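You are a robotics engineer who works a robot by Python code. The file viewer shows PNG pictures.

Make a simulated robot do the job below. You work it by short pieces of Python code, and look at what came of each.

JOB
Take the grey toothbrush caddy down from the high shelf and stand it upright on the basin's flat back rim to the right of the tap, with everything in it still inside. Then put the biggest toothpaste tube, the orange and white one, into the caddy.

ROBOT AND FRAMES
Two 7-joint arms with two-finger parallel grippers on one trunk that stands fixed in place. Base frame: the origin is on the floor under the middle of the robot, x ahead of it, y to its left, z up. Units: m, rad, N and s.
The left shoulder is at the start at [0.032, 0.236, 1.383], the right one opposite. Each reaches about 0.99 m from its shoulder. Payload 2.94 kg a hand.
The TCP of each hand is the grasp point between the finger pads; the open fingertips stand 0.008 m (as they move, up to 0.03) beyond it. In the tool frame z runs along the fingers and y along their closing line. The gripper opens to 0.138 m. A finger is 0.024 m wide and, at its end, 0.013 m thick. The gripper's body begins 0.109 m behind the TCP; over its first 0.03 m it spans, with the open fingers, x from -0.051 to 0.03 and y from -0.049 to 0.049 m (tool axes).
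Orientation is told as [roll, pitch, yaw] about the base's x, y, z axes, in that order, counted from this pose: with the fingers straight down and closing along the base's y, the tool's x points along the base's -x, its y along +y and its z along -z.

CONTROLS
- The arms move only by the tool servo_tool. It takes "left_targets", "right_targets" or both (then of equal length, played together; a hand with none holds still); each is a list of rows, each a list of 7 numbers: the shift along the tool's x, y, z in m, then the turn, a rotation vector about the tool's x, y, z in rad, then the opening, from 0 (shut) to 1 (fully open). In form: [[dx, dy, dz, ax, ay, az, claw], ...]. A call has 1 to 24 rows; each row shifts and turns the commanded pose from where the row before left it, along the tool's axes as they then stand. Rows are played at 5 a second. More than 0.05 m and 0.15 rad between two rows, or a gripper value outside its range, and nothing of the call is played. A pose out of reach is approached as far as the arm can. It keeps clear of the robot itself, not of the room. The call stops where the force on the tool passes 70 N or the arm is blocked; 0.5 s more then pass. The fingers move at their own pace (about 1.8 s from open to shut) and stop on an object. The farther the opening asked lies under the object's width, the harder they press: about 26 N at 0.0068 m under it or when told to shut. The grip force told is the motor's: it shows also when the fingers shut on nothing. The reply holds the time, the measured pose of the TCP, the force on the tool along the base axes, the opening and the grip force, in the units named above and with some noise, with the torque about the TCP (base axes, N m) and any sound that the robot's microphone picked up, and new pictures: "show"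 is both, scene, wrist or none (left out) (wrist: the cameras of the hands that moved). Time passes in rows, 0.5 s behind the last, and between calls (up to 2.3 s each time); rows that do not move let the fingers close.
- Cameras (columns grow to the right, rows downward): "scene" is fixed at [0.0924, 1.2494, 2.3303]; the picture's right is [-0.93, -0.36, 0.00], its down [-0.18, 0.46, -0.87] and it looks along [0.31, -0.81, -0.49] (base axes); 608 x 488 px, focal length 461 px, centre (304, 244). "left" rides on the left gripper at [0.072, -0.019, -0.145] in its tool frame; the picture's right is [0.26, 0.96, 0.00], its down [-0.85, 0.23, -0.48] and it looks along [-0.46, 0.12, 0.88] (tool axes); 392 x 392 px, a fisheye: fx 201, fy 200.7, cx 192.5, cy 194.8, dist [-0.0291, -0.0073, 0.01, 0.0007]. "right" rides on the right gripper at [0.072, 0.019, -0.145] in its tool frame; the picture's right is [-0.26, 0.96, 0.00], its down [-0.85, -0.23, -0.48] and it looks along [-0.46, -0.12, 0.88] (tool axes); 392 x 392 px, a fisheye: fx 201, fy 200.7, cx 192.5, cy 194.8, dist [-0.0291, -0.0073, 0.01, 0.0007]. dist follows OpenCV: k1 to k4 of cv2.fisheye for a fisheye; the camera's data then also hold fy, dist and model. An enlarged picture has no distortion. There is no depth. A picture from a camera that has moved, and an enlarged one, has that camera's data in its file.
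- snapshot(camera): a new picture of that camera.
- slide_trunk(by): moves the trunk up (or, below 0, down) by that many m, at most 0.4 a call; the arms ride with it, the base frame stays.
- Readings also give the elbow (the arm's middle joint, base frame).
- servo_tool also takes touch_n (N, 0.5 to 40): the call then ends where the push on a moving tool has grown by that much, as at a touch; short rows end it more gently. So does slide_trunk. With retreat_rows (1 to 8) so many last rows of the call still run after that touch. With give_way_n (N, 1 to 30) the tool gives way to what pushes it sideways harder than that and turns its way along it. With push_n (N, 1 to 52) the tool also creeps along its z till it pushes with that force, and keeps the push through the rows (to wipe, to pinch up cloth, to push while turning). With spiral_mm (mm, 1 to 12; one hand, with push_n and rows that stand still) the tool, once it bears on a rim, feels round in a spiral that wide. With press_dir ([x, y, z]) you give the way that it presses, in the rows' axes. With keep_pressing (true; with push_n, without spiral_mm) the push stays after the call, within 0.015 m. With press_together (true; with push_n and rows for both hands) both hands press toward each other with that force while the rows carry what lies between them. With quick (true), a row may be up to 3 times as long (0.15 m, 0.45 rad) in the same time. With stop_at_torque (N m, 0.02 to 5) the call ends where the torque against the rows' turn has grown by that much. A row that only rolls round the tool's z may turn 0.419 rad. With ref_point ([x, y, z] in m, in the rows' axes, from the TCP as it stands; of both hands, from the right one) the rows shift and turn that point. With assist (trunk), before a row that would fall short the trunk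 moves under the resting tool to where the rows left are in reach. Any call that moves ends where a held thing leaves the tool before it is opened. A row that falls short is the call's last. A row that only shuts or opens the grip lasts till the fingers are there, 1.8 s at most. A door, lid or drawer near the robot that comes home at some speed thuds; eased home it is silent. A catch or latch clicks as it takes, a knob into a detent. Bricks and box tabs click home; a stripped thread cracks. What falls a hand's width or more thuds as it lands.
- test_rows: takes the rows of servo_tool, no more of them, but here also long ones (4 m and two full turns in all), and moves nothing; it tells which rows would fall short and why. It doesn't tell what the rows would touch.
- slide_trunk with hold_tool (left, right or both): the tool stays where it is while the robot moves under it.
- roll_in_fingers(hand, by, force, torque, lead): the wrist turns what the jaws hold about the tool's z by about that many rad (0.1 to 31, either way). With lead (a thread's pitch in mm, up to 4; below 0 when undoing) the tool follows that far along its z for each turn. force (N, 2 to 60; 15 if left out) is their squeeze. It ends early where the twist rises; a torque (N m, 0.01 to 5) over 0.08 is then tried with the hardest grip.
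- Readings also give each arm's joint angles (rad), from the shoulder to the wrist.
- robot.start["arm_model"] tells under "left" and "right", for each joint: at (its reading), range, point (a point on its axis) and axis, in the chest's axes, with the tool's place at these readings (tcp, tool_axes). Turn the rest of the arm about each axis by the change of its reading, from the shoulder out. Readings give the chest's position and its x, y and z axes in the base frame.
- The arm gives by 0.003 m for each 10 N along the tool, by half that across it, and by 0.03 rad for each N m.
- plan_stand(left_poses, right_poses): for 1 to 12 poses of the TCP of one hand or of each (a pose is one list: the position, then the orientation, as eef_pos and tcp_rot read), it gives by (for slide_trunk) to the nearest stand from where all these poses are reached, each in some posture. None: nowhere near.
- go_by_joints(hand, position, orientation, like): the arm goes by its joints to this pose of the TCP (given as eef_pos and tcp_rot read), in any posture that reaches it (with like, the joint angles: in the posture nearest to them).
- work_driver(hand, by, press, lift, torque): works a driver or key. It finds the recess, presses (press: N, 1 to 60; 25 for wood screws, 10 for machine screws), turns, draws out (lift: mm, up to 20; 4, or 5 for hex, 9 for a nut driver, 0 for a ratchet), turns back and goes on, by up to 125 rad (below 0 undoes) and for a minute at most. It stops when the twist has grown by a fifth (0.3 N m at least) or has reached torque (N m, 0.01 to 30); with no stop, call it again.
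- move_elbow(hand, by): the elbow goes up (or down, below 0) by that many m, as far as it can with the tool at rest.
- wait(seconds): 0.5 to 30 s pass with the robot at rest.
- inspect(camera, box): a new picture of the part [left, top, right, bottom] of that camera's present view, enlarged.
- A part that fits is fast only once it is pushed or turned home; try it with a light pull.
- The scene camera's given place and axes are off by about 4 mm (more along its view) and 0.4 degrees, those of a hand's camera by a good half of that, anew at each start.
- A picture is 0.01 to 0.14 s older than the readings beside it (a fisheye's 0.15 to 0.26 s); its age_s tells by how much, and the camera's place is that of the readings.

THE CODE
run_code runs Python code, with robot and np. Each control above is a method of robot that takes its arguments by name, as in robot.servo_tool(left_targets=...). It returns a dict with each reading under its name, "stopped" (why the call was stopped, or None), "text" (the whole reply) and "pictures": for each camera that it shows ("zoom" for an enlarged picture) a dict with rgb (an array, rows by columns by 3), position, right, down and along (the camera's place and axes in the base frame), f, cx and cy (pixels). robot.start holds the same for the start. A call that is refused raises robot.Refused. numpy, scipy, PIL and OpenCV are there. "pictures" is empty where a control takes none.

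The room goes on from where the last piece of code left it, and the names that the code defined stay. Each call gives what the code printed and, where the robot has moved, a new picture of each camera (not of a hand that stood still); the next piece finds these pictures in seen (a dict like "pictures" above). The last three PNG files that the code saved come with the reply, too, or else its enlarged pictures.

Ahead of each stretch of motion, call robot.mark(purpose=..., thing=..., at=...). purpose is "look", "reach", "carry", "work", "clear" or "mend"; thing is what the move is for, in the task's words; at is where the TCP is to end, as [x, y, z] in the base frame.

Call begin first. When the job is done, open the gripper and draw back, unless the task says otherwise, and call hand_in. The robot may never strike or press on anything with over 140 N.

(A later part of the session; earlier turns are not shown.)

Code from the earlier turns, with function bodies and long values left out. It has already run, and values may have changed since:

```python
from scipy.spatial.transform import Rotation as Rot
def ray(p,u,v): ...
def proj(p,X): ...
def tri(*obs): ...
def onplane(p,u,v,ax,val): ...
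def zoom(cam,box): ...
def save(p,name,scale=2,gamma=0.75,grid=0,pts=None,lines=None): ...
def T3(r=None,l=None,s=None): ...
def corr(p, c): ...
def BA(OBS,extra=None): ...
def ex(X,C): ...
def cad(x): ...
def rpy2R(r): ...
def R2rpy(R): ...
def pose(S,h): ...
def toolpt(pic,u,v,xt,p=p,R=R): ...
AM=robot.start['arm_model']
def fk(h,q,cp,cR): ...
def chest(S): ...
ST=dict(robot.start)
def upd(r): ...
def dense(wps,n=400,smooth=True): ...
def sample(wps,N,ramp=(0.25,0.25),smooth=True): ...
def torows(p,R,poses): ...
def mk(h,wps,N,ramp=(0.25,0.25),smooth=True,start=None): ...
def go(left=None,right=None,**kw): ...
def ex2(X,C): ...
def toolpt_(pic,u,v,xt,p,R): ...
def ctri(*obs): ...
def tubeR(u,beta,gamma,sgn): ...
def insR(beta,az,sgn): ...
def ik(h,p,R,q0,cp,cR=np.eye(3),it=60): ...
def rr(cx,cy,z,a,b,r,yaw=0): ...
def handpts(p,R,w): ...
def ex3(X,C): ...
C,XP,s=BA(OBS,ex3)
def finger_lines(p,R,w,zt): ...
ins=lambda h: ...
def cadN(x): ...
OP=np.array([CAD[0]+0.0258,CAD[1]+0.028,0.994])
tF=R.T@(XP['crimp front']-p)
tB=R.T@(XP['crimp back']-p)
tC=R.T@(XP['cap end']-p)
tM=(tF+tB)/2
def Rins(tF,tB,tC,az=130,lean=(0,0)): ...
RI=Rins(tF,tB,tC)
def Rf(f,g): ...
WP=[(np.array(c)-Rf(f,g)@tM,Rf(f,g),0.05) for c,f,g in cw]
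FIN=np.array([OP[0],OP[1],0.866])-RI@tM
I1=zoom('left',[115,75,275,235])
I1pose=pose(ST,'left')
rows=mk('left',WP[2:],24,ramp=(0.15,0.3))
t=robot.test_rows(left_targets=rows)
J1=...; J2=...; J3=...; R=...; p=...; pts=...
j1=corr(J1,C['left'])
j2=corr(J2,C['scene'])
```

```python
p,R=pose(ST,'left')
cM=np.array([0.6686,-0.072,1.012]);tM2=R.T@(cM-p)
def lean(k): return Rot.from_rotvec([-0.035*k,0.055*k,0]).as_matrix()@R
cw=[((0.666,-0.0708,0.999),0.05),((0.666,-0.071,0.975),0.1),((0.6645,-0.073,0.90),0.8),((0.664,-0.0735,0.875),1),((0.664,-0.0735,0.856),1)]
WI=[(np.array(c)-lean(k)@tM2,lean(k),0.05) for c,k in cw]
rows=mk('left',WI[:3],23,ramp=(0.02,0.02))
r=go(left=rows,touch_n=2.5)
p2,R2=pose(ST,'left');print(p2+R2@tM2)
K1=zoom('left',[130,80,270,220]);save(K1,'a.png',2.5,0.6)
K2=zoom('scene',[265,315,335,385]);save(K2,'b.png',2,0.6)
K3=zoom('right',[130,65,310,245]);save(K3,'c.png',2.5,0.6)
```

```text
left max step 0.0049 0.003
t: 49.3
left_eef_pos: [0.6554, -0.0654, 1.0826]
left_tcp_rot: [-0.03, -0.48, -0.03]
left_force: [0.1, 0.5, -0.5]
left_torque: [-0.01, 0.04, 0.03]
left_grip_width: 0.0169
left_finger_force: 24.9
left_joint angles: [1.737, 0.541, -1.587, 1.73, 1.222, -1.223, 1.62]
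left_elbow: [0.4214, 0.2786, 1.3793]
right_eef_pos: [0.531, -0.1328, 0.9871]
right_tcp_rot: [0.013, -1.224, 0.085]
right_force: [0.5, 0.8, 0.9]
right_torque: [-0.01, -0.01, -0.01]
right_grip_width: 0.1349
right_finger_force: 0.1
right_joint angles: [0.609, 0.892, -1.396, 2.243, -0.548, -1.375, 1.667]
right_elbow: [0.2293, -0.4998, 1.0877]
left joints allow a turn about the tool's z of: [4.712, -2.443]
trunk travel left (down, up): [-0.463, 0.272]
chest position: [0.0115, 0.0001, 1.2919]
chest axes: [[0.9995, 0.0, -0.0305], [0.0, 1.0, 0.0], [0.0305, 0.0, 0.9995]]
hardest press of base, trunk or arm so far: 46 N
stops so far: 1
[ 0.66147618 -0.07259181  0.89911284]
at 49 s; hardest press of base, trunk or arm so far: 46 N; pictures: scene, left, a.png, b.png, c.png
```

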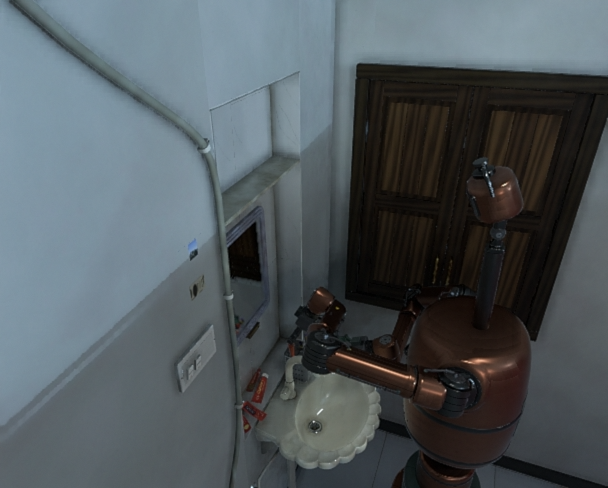

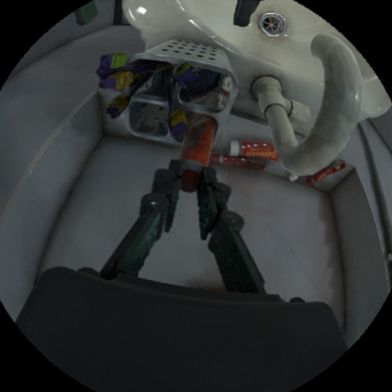

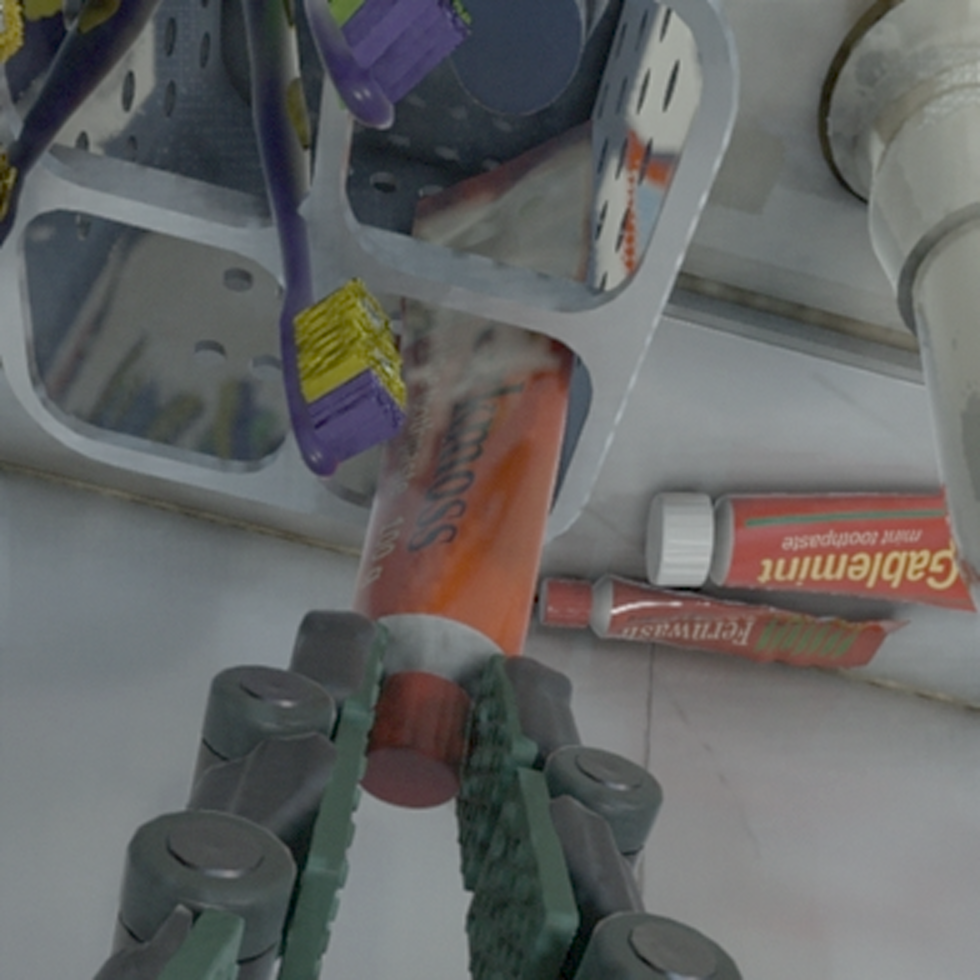

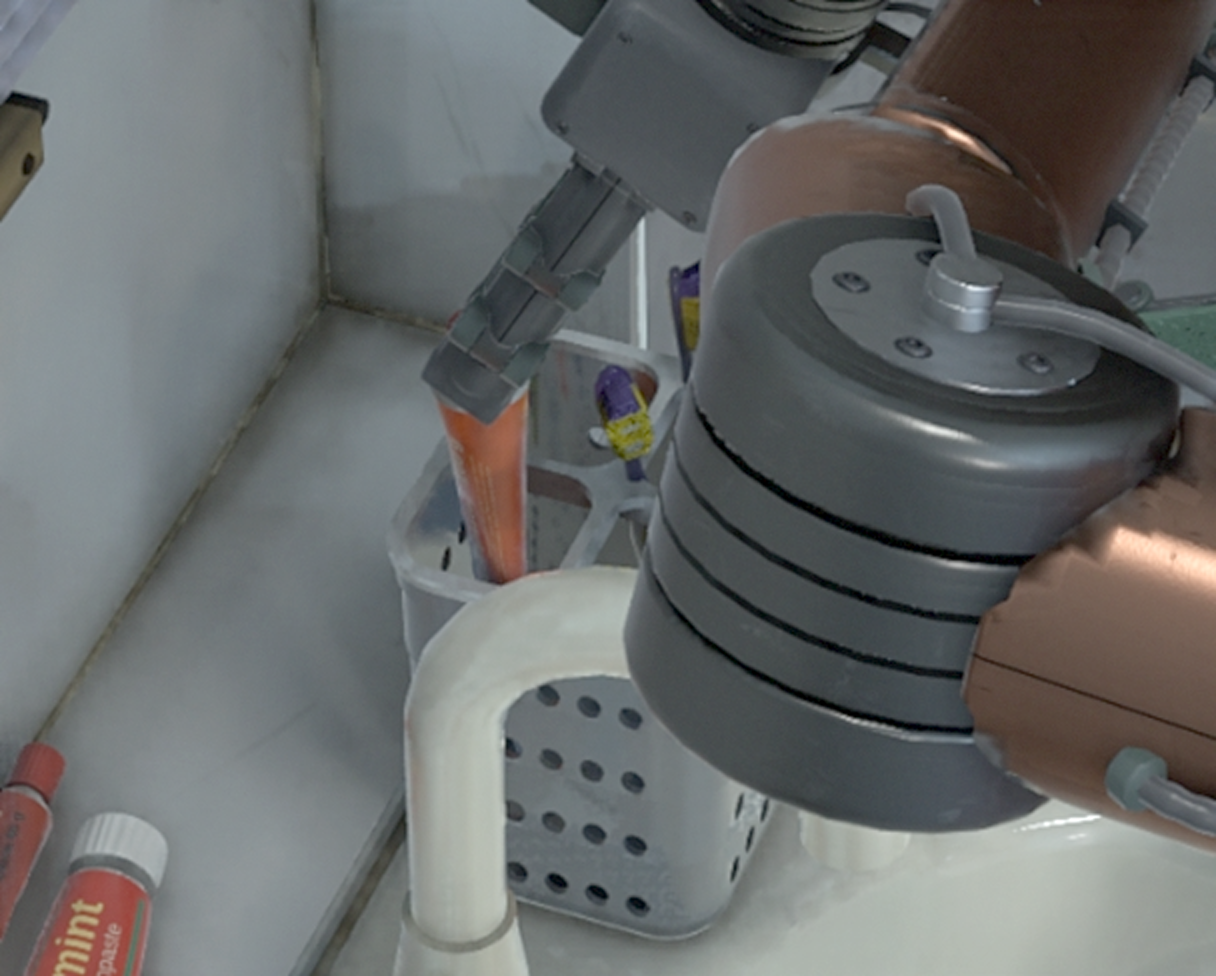

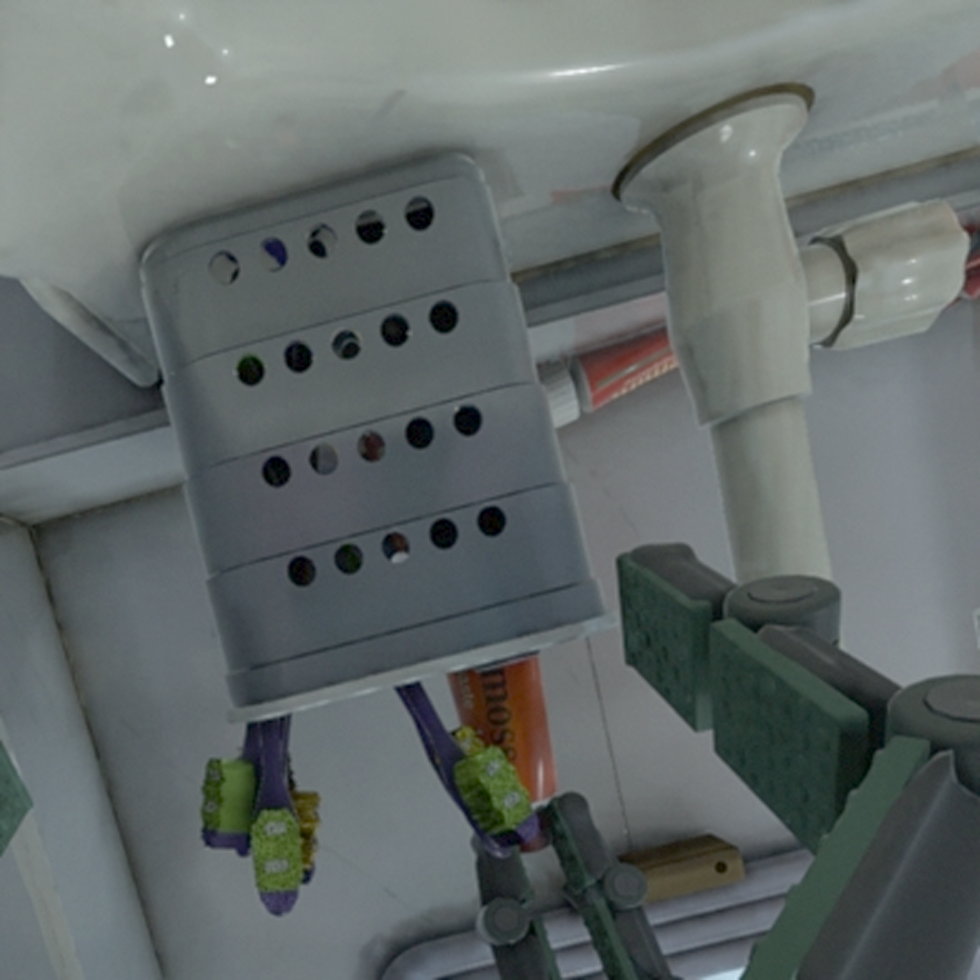

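```python
p,R=pose(ST,'left')
rows=mk('left',[(p+[0.0035,0,-0.022],R,.05),(p+[0.004,0,-0.042],R,.05)],14,ramp=(0.02,0.6))
r=go(left=rows,touch_n=2.0)
p2,R2=pose(ST,'left');print(p2+R2@tM2)
K1=zoom('left',[130,80,270,220]);save(K1,'a.png',2.5,0.6)
K2=zoom('scene',[265,315,335,385]);save(K2,'b.png',2,0.6)
K3=zoom('right',[130,65,310,245]);save(K3,'c.png',2.5,0.6)
```

```text
left max step 0.0043 0.0
t: 52.1
left_eef_pos: [0.661, -0.0662, 1.0473]
left_tcp_rot: [-0.03, -0.48, -0.03]
left_force: [0.1, 0.2, -1.5]
left_torque: [0.01, 0.0, 0.01]
left_grip_width: 0.0169
left_finger_force: 25.2
left_joint angles: [1.696, 0.51, -1.627, 1.696, 1.171, -1.183, 1.637]
left_elbow: [0.426, 0.2774, 1.3573]
right_eef_pos: [0.5308, -0.1331, 0.9872]
right_tcp_rot: [0.013, -1.224, 0.085]
right_force: [-0.4, 0.0, 0.0]
right_torque: [0.01, -0.01, -0.01]
right_grip_width: 0.1349
right_finger_force: 0.1
right_joint angles: [0.611, 0.892, -1.396, 2.244, -0.546, -1.377, 1.665]
right_elbow: [0.2293, -0.4998, 1.0877]
left joints allow a turn about the tool's z of: [4.712, -2.443]
trunk travel left (down, up): [-0.463, 0.271]
chest position: [0.012, -0.0005, 1.2911]
chest axes: [[0.9995, 0.0, -0.0305], [0.0, 1.0, 0.0001], [0.0305, -0.0001, 0.9995]]
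hardest press of base, trunk or arm so far: 46 N
stops so far: 1
stopped in row 12 (left hand): the force on the tool changed by as much as was asked; the commanded pose now lies on the row's line, as far along as the tool got
[ 0.66707618 -0.07339181  0.86381284]
at 52 s; hardest press of base, trunk or arm so far: 46 N; pictures: scene, left, a.png, b.png, c.png
```

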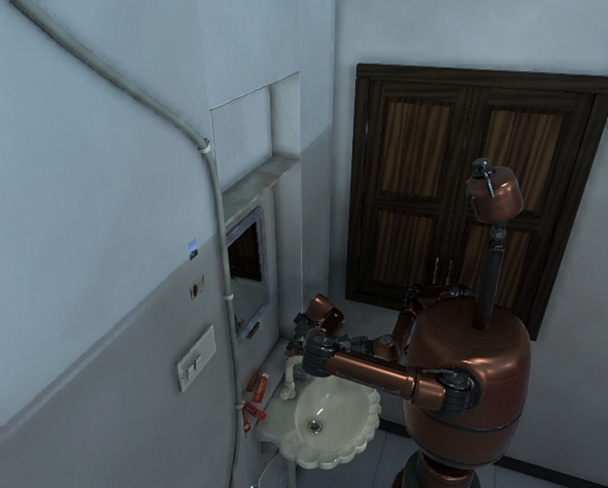

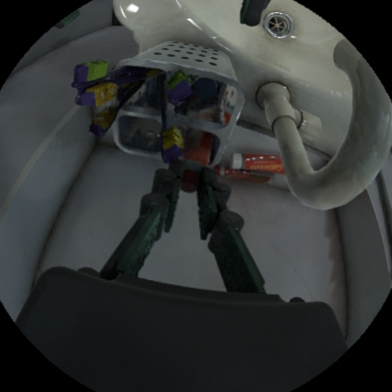

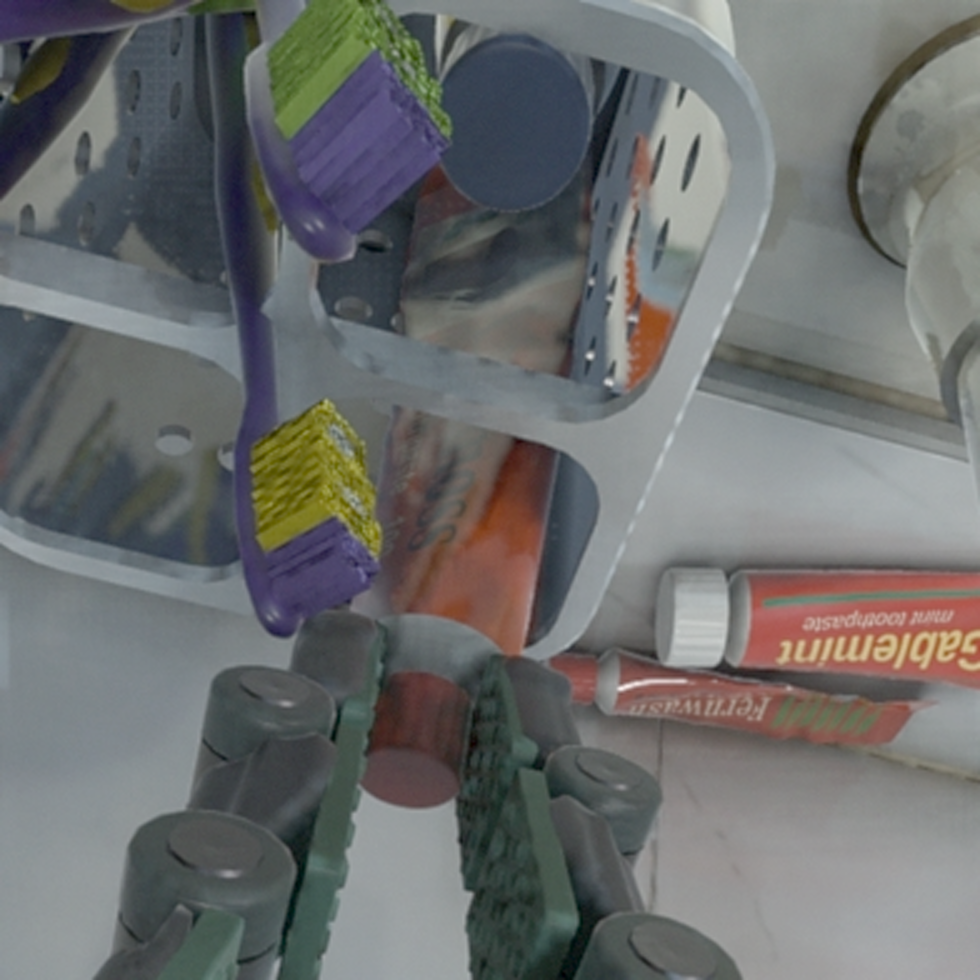

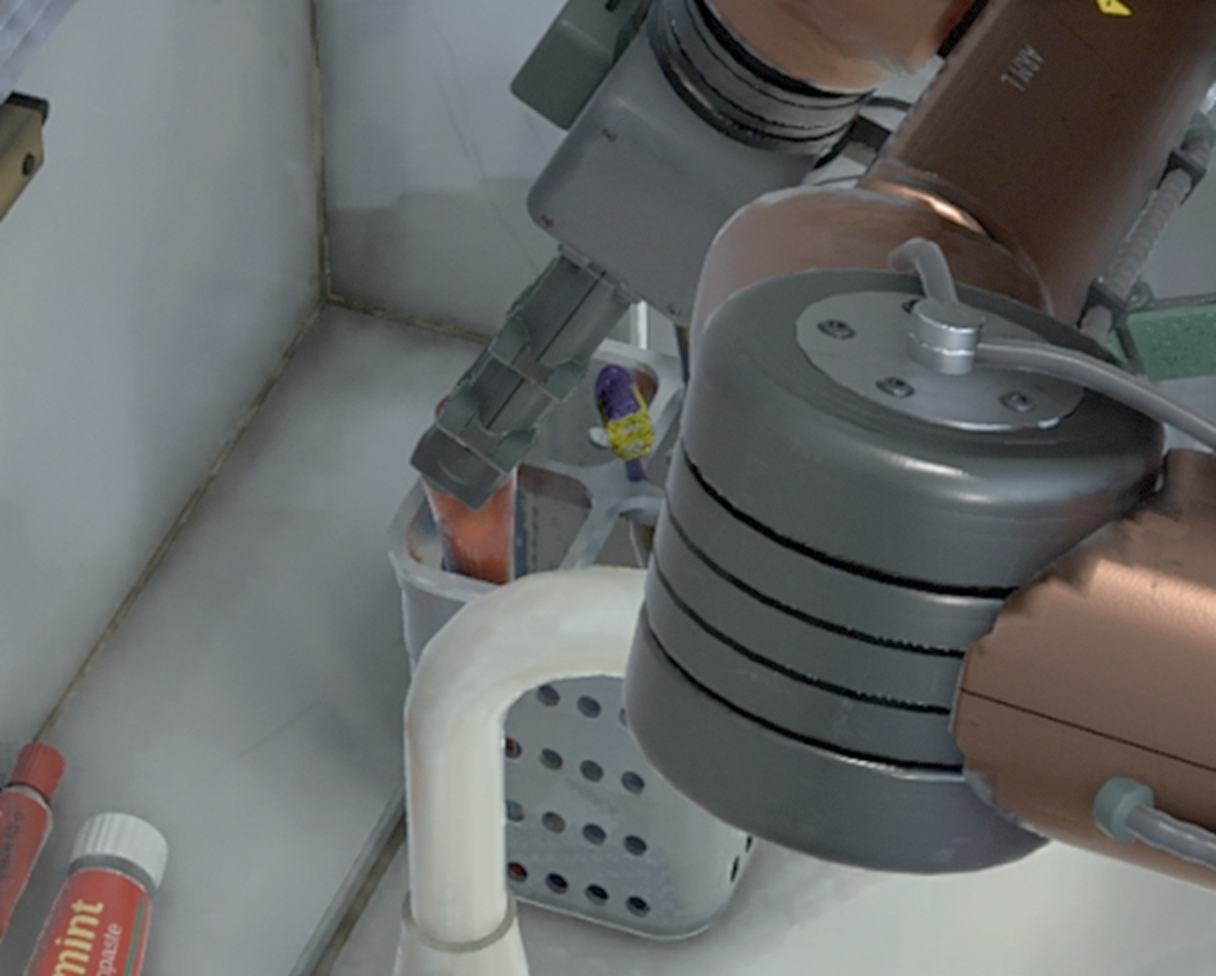

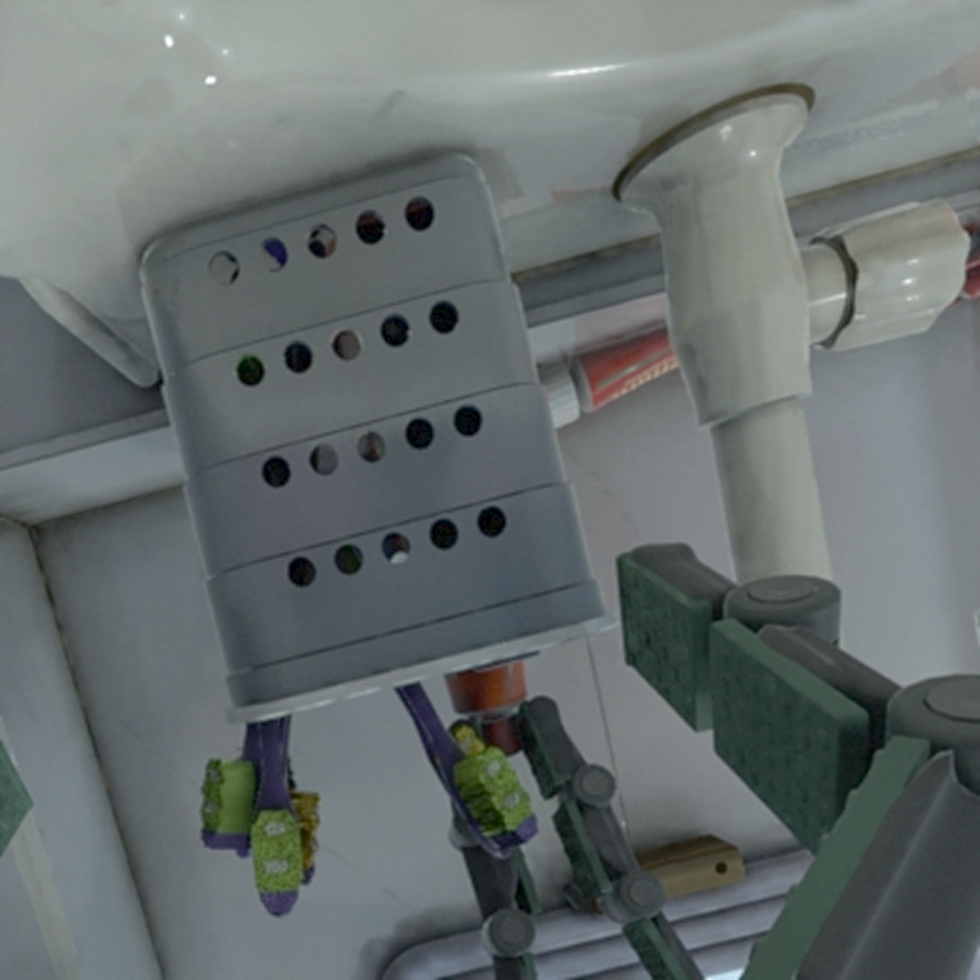

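```python
pr,Rr=pose(ST,'right');pl,Rl=pose(ST,'left')
RE=rpy2R([0,-np.radians(35),0.0]);PE=np.array([0.355,-0.125,1.17])+0.257*RE[:,2]-[0.012,0,0];print(PE)
wpr=[(PE,RE,1.0)]
def swivel(h,P,Q,q):
    out=[];cp,cR=chest(ST);rg=np.array(AM[h]['range'])
    for sg in(1,-1):
        qq=q.copy();prev=None
        for k in range(14):
            for _ in range(3):
                P1,Q1,pts,axs=fk(h,qq,cp,cR);J=np.vstack([np.cross(axs,P1-pts).T,0.3*axs.T])
                qq=qq+np.linalg.pinv(J)@np.r_[P-P1,0.3*Rot.from_matrix(Q@Q1.T).as_rotvec()]
            out.append(pts[3]);n=np.linalg.svd(J)[2][-1]
            n=n*sg*np.sign(n[0]) if prev is None else n*np.sign(n@prev);prev=n;qq=qq+0.12*n
    o=np.array(out);return o[o[:,1].argmin()]
q=np.array(ST['right_joint angles'])
for P,Q,g in sample([(pr,Rr,1)]+wpr,8):
    q,e,pts=ik('right',P,Q,q,*chest(ST),it=3);print(q.round(2),round(e,4),'elbow',pts[3].round(3),'worst',swivel('right',P,Q,q).round(3),'wrist',pts[5].round(3))
LE=np.array([0.57,0.06,1.21])
rowsL=mk('left',[(pl+[-0.002,0,0.045],Rl,0.25),(pl+[-0.02,0.015,0.10],Rl,0.3),(LE,Rl,1.0)],18,ramp=(0.35,0.3))
for x in rowsL:x[6]=max(x[6],0.25)
rowsR=[[0,0,0,0,0,0,0.98]]*7+mk('right',wpr,11,ramp=(0.35,0.35))
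print(robot.test_rows(left_targets=rowsL,right_targets=rowsR)['text'])
```

```text
[ 0.49040914 -0.125       0.95947792]
[ 0.59  0.88 -1.37  2.26 -0.52 -1.38  1.63] 0.0 elbow [ 0.229 -0.5    1.085] worst [ 0.256 -0.502  1.116] wrist [ 0.291 -0.156  1.08 ]
[ 0.59  0.86 -1.33  2.3  -0.42 -1.43  1.57] 0.0 elbow [ 0.229 -0.496  1.08 ] worst [ 0.257 -0.5    1.113] wrist [ 0.293 -0.151  1.094]
[ 0.59  0.84 -1.29  2.34 -0.28 -1.49  1.52] 0.0 elbow [ 0.234 -0.49   1.077] worst [ 0.274 -0.496  1.129] wrist [ 0.299 -0.146  1.112]
[ 0.6   0.82 -1.25  2.37 -0.14 -1.56  1.48] 0.0 elbow [ 0.24  -0.482  1.074] worst [ 0.291 -0.492  1.147] wrist [ 0.307 -0.14   1.129]
[ 0.62  0.79 -1.2   2.39  0.01 -1.63  1.45] 0.0 elbow [ 0.248 -0.474  1.073] worst [ 0.296 -0.488  1.15 ] wrist [ 0.317 -0.135  1.145]
[ 0.65  0.77 -1.16  2.4   0.15 -1.7   1.45] 0.0001 elbow [ 0.257 -0.466  1.073] worst [ 0.313 -0.484  1.173] wrist [ 0.329 -0.13   1.158]
[ 0.67  0.76 -1.13  2.4   0.26 -1.74  1.45] 0.0001 elbow [ 0.265 -0.461  1.076] worst [ 0.318 -0.481  1.179] wrist [ 0.339 -0.126  1.167]
[ 0.69  0.77 -1.13  2.4   0.31 -1.75  1.47] 0.0001 elbow [ 0.269 -0.46   1.08 ] worst [ 0.321 -0.48   1.184] wrist [ 0.343 -0.125  1.17 ]
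left max step 0.0211 0.0
right max step 0.007 0.087
every row is in reach
at 52 s; hardest press of base, trunk or arm so far: 46 N; pictures: scene
```

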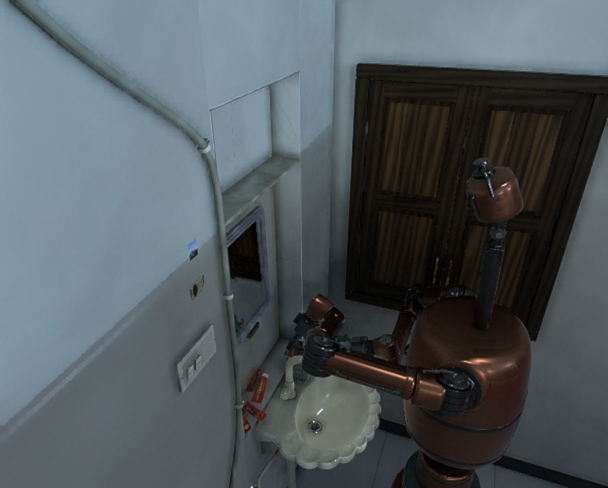

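```python
robot.mark(purpose='clear',thing='orange and white toothpaste tube',at=[float(x) for x in LE])
r=go(left=[[0,0,0,0,0,0,0.25]]+rowsL,right=[[0,0,0,0,0,0,0.98]]+rowsR)
M0=robot.snapshot(camera='left')['pictures']['left'];u,v=proj(M0,[0.64,-0.09,0.97]);print(u,v)
M1=zoom('left',[max(0,int(u-65)),int(v-65),max(0,int(u-65))+130,int(v+65)]);save(M1,'a.png',2.5,0.6)
M2=zoom('scene',[230,320,360,440]);save(M2,'b.png',2,0.6)
u,v=proj(M0,[0.72,0.15,0.88])
M3=zoom('left',[int(u-65),int(v-65),int(u+65),int(v+65)]);save(corr(M3,C['left']),'c.png',2.5,0.6,pts=[XP[k] for k in('hes1','hes2','gab1','gab2','paz1','paz2','fern1','fern2')])
```

```text
t: 56.8
left_eef_pos: [0.5681, 0.0607, 1.2104]
left_tcp_rot: [-0.022, -0.484, -0.041]
left_force: [-0.1, -0.1, 0.3]
left_torque: [0.0, -0.01, 0.0]
left_grip_width: 0.1368
left_finger_force: 0.2
left_joint angles: [1.847, 0.981, -1.428, 2.187, 1.417, -1.37, 1.597]
left_elbow: [0.3558, 0.4169, 1.4529]
right_eef_pos: [0.4902, -0.1266, 0.9598]
right_tcp_rot: [0.003, -0.611, 0.001]
right_force: [0.3, -0.9, 0.9]
right_torque: [0.01, -0.02, 0.02]
right_grip_width: 0.138
right_finger_force: 0.1
right_joint angles: [0.74, 0.808, -1.19, 2.405, 0.33, -1.707, 1.527]
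right_elbow: [0.2803, -0.4702, 1.1009]
left joints allow a turn about the tool's z of: [4.538, -1.396]
right joints allow a turn about the tool's z of: [2.618, -5.585]
trunk travel left (down, up): [-0.463, 0.271]
chest position: [0.0093, -0.0001, 1.2926]
chest axes: [[0.9995, 0.0, -0.0302], [0.0, 1.0, 0.0001], [0.0302, -0.0001, 0.9995]]
hardest press of base, trunk or arm so far: 46 N
stops so far: 1
128.251248350886 97.3875995639944
at 57 s; hardest press of base, trunk or arm so far: 46 N; pictures: scene, right, left, a.png, b.png, c.png
```

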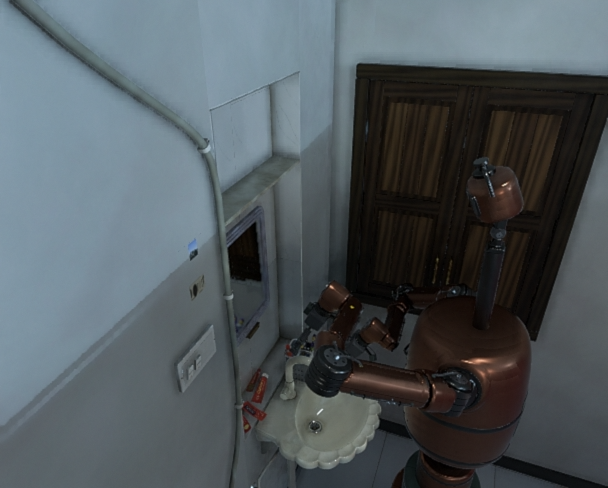

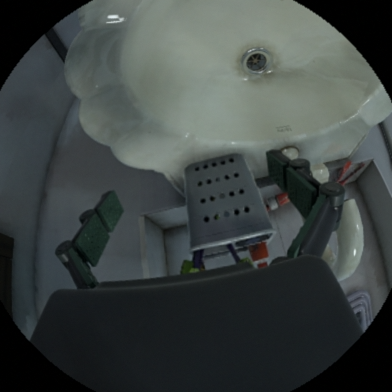

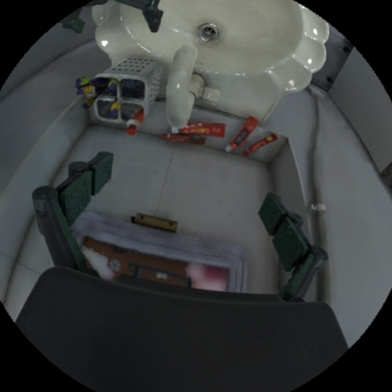

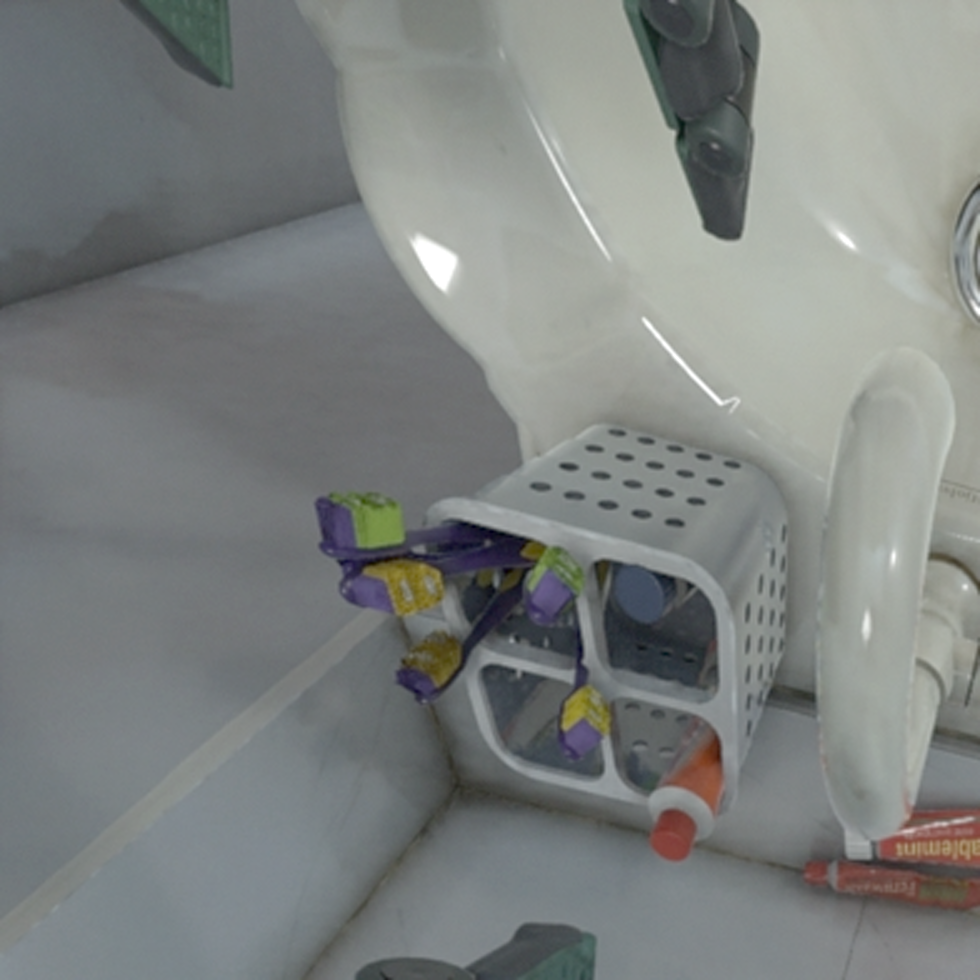

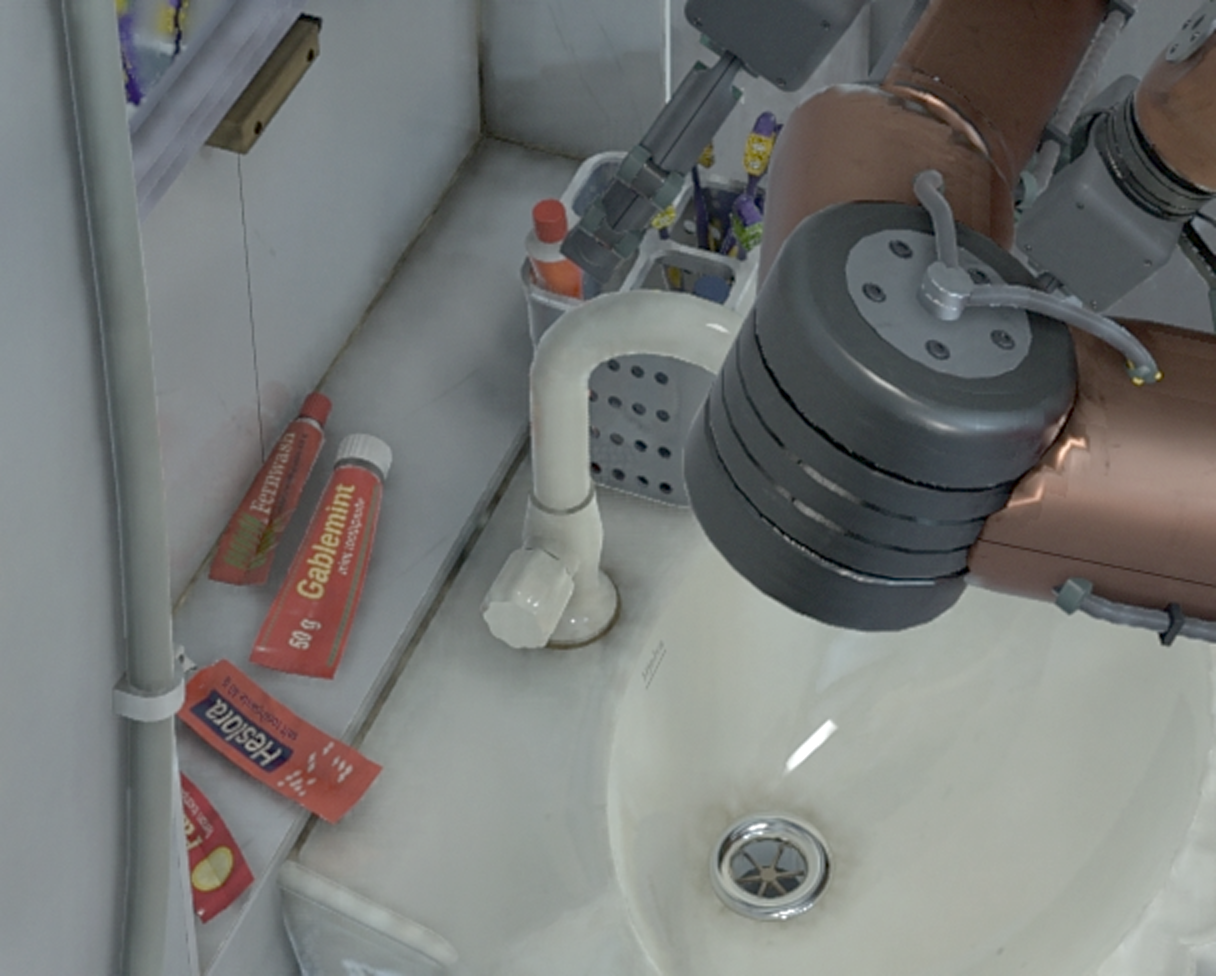

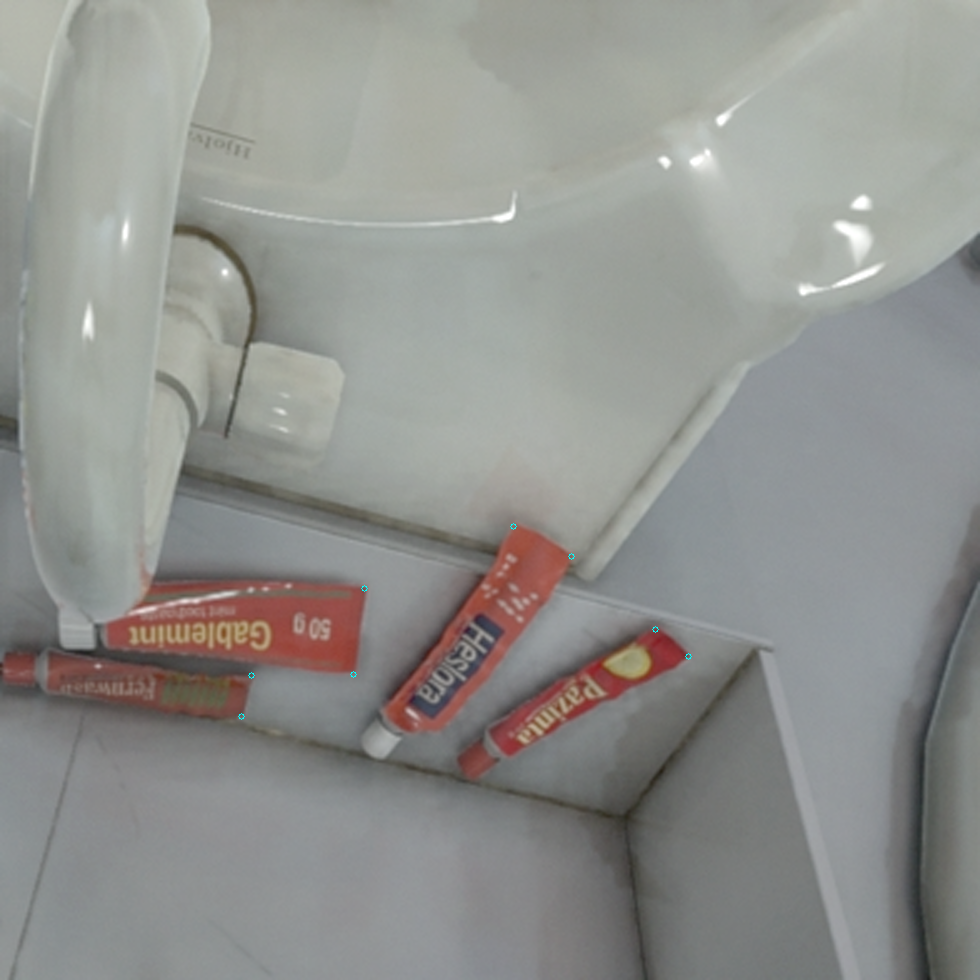

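Request:
hand_in()

```text
Handed in.
```

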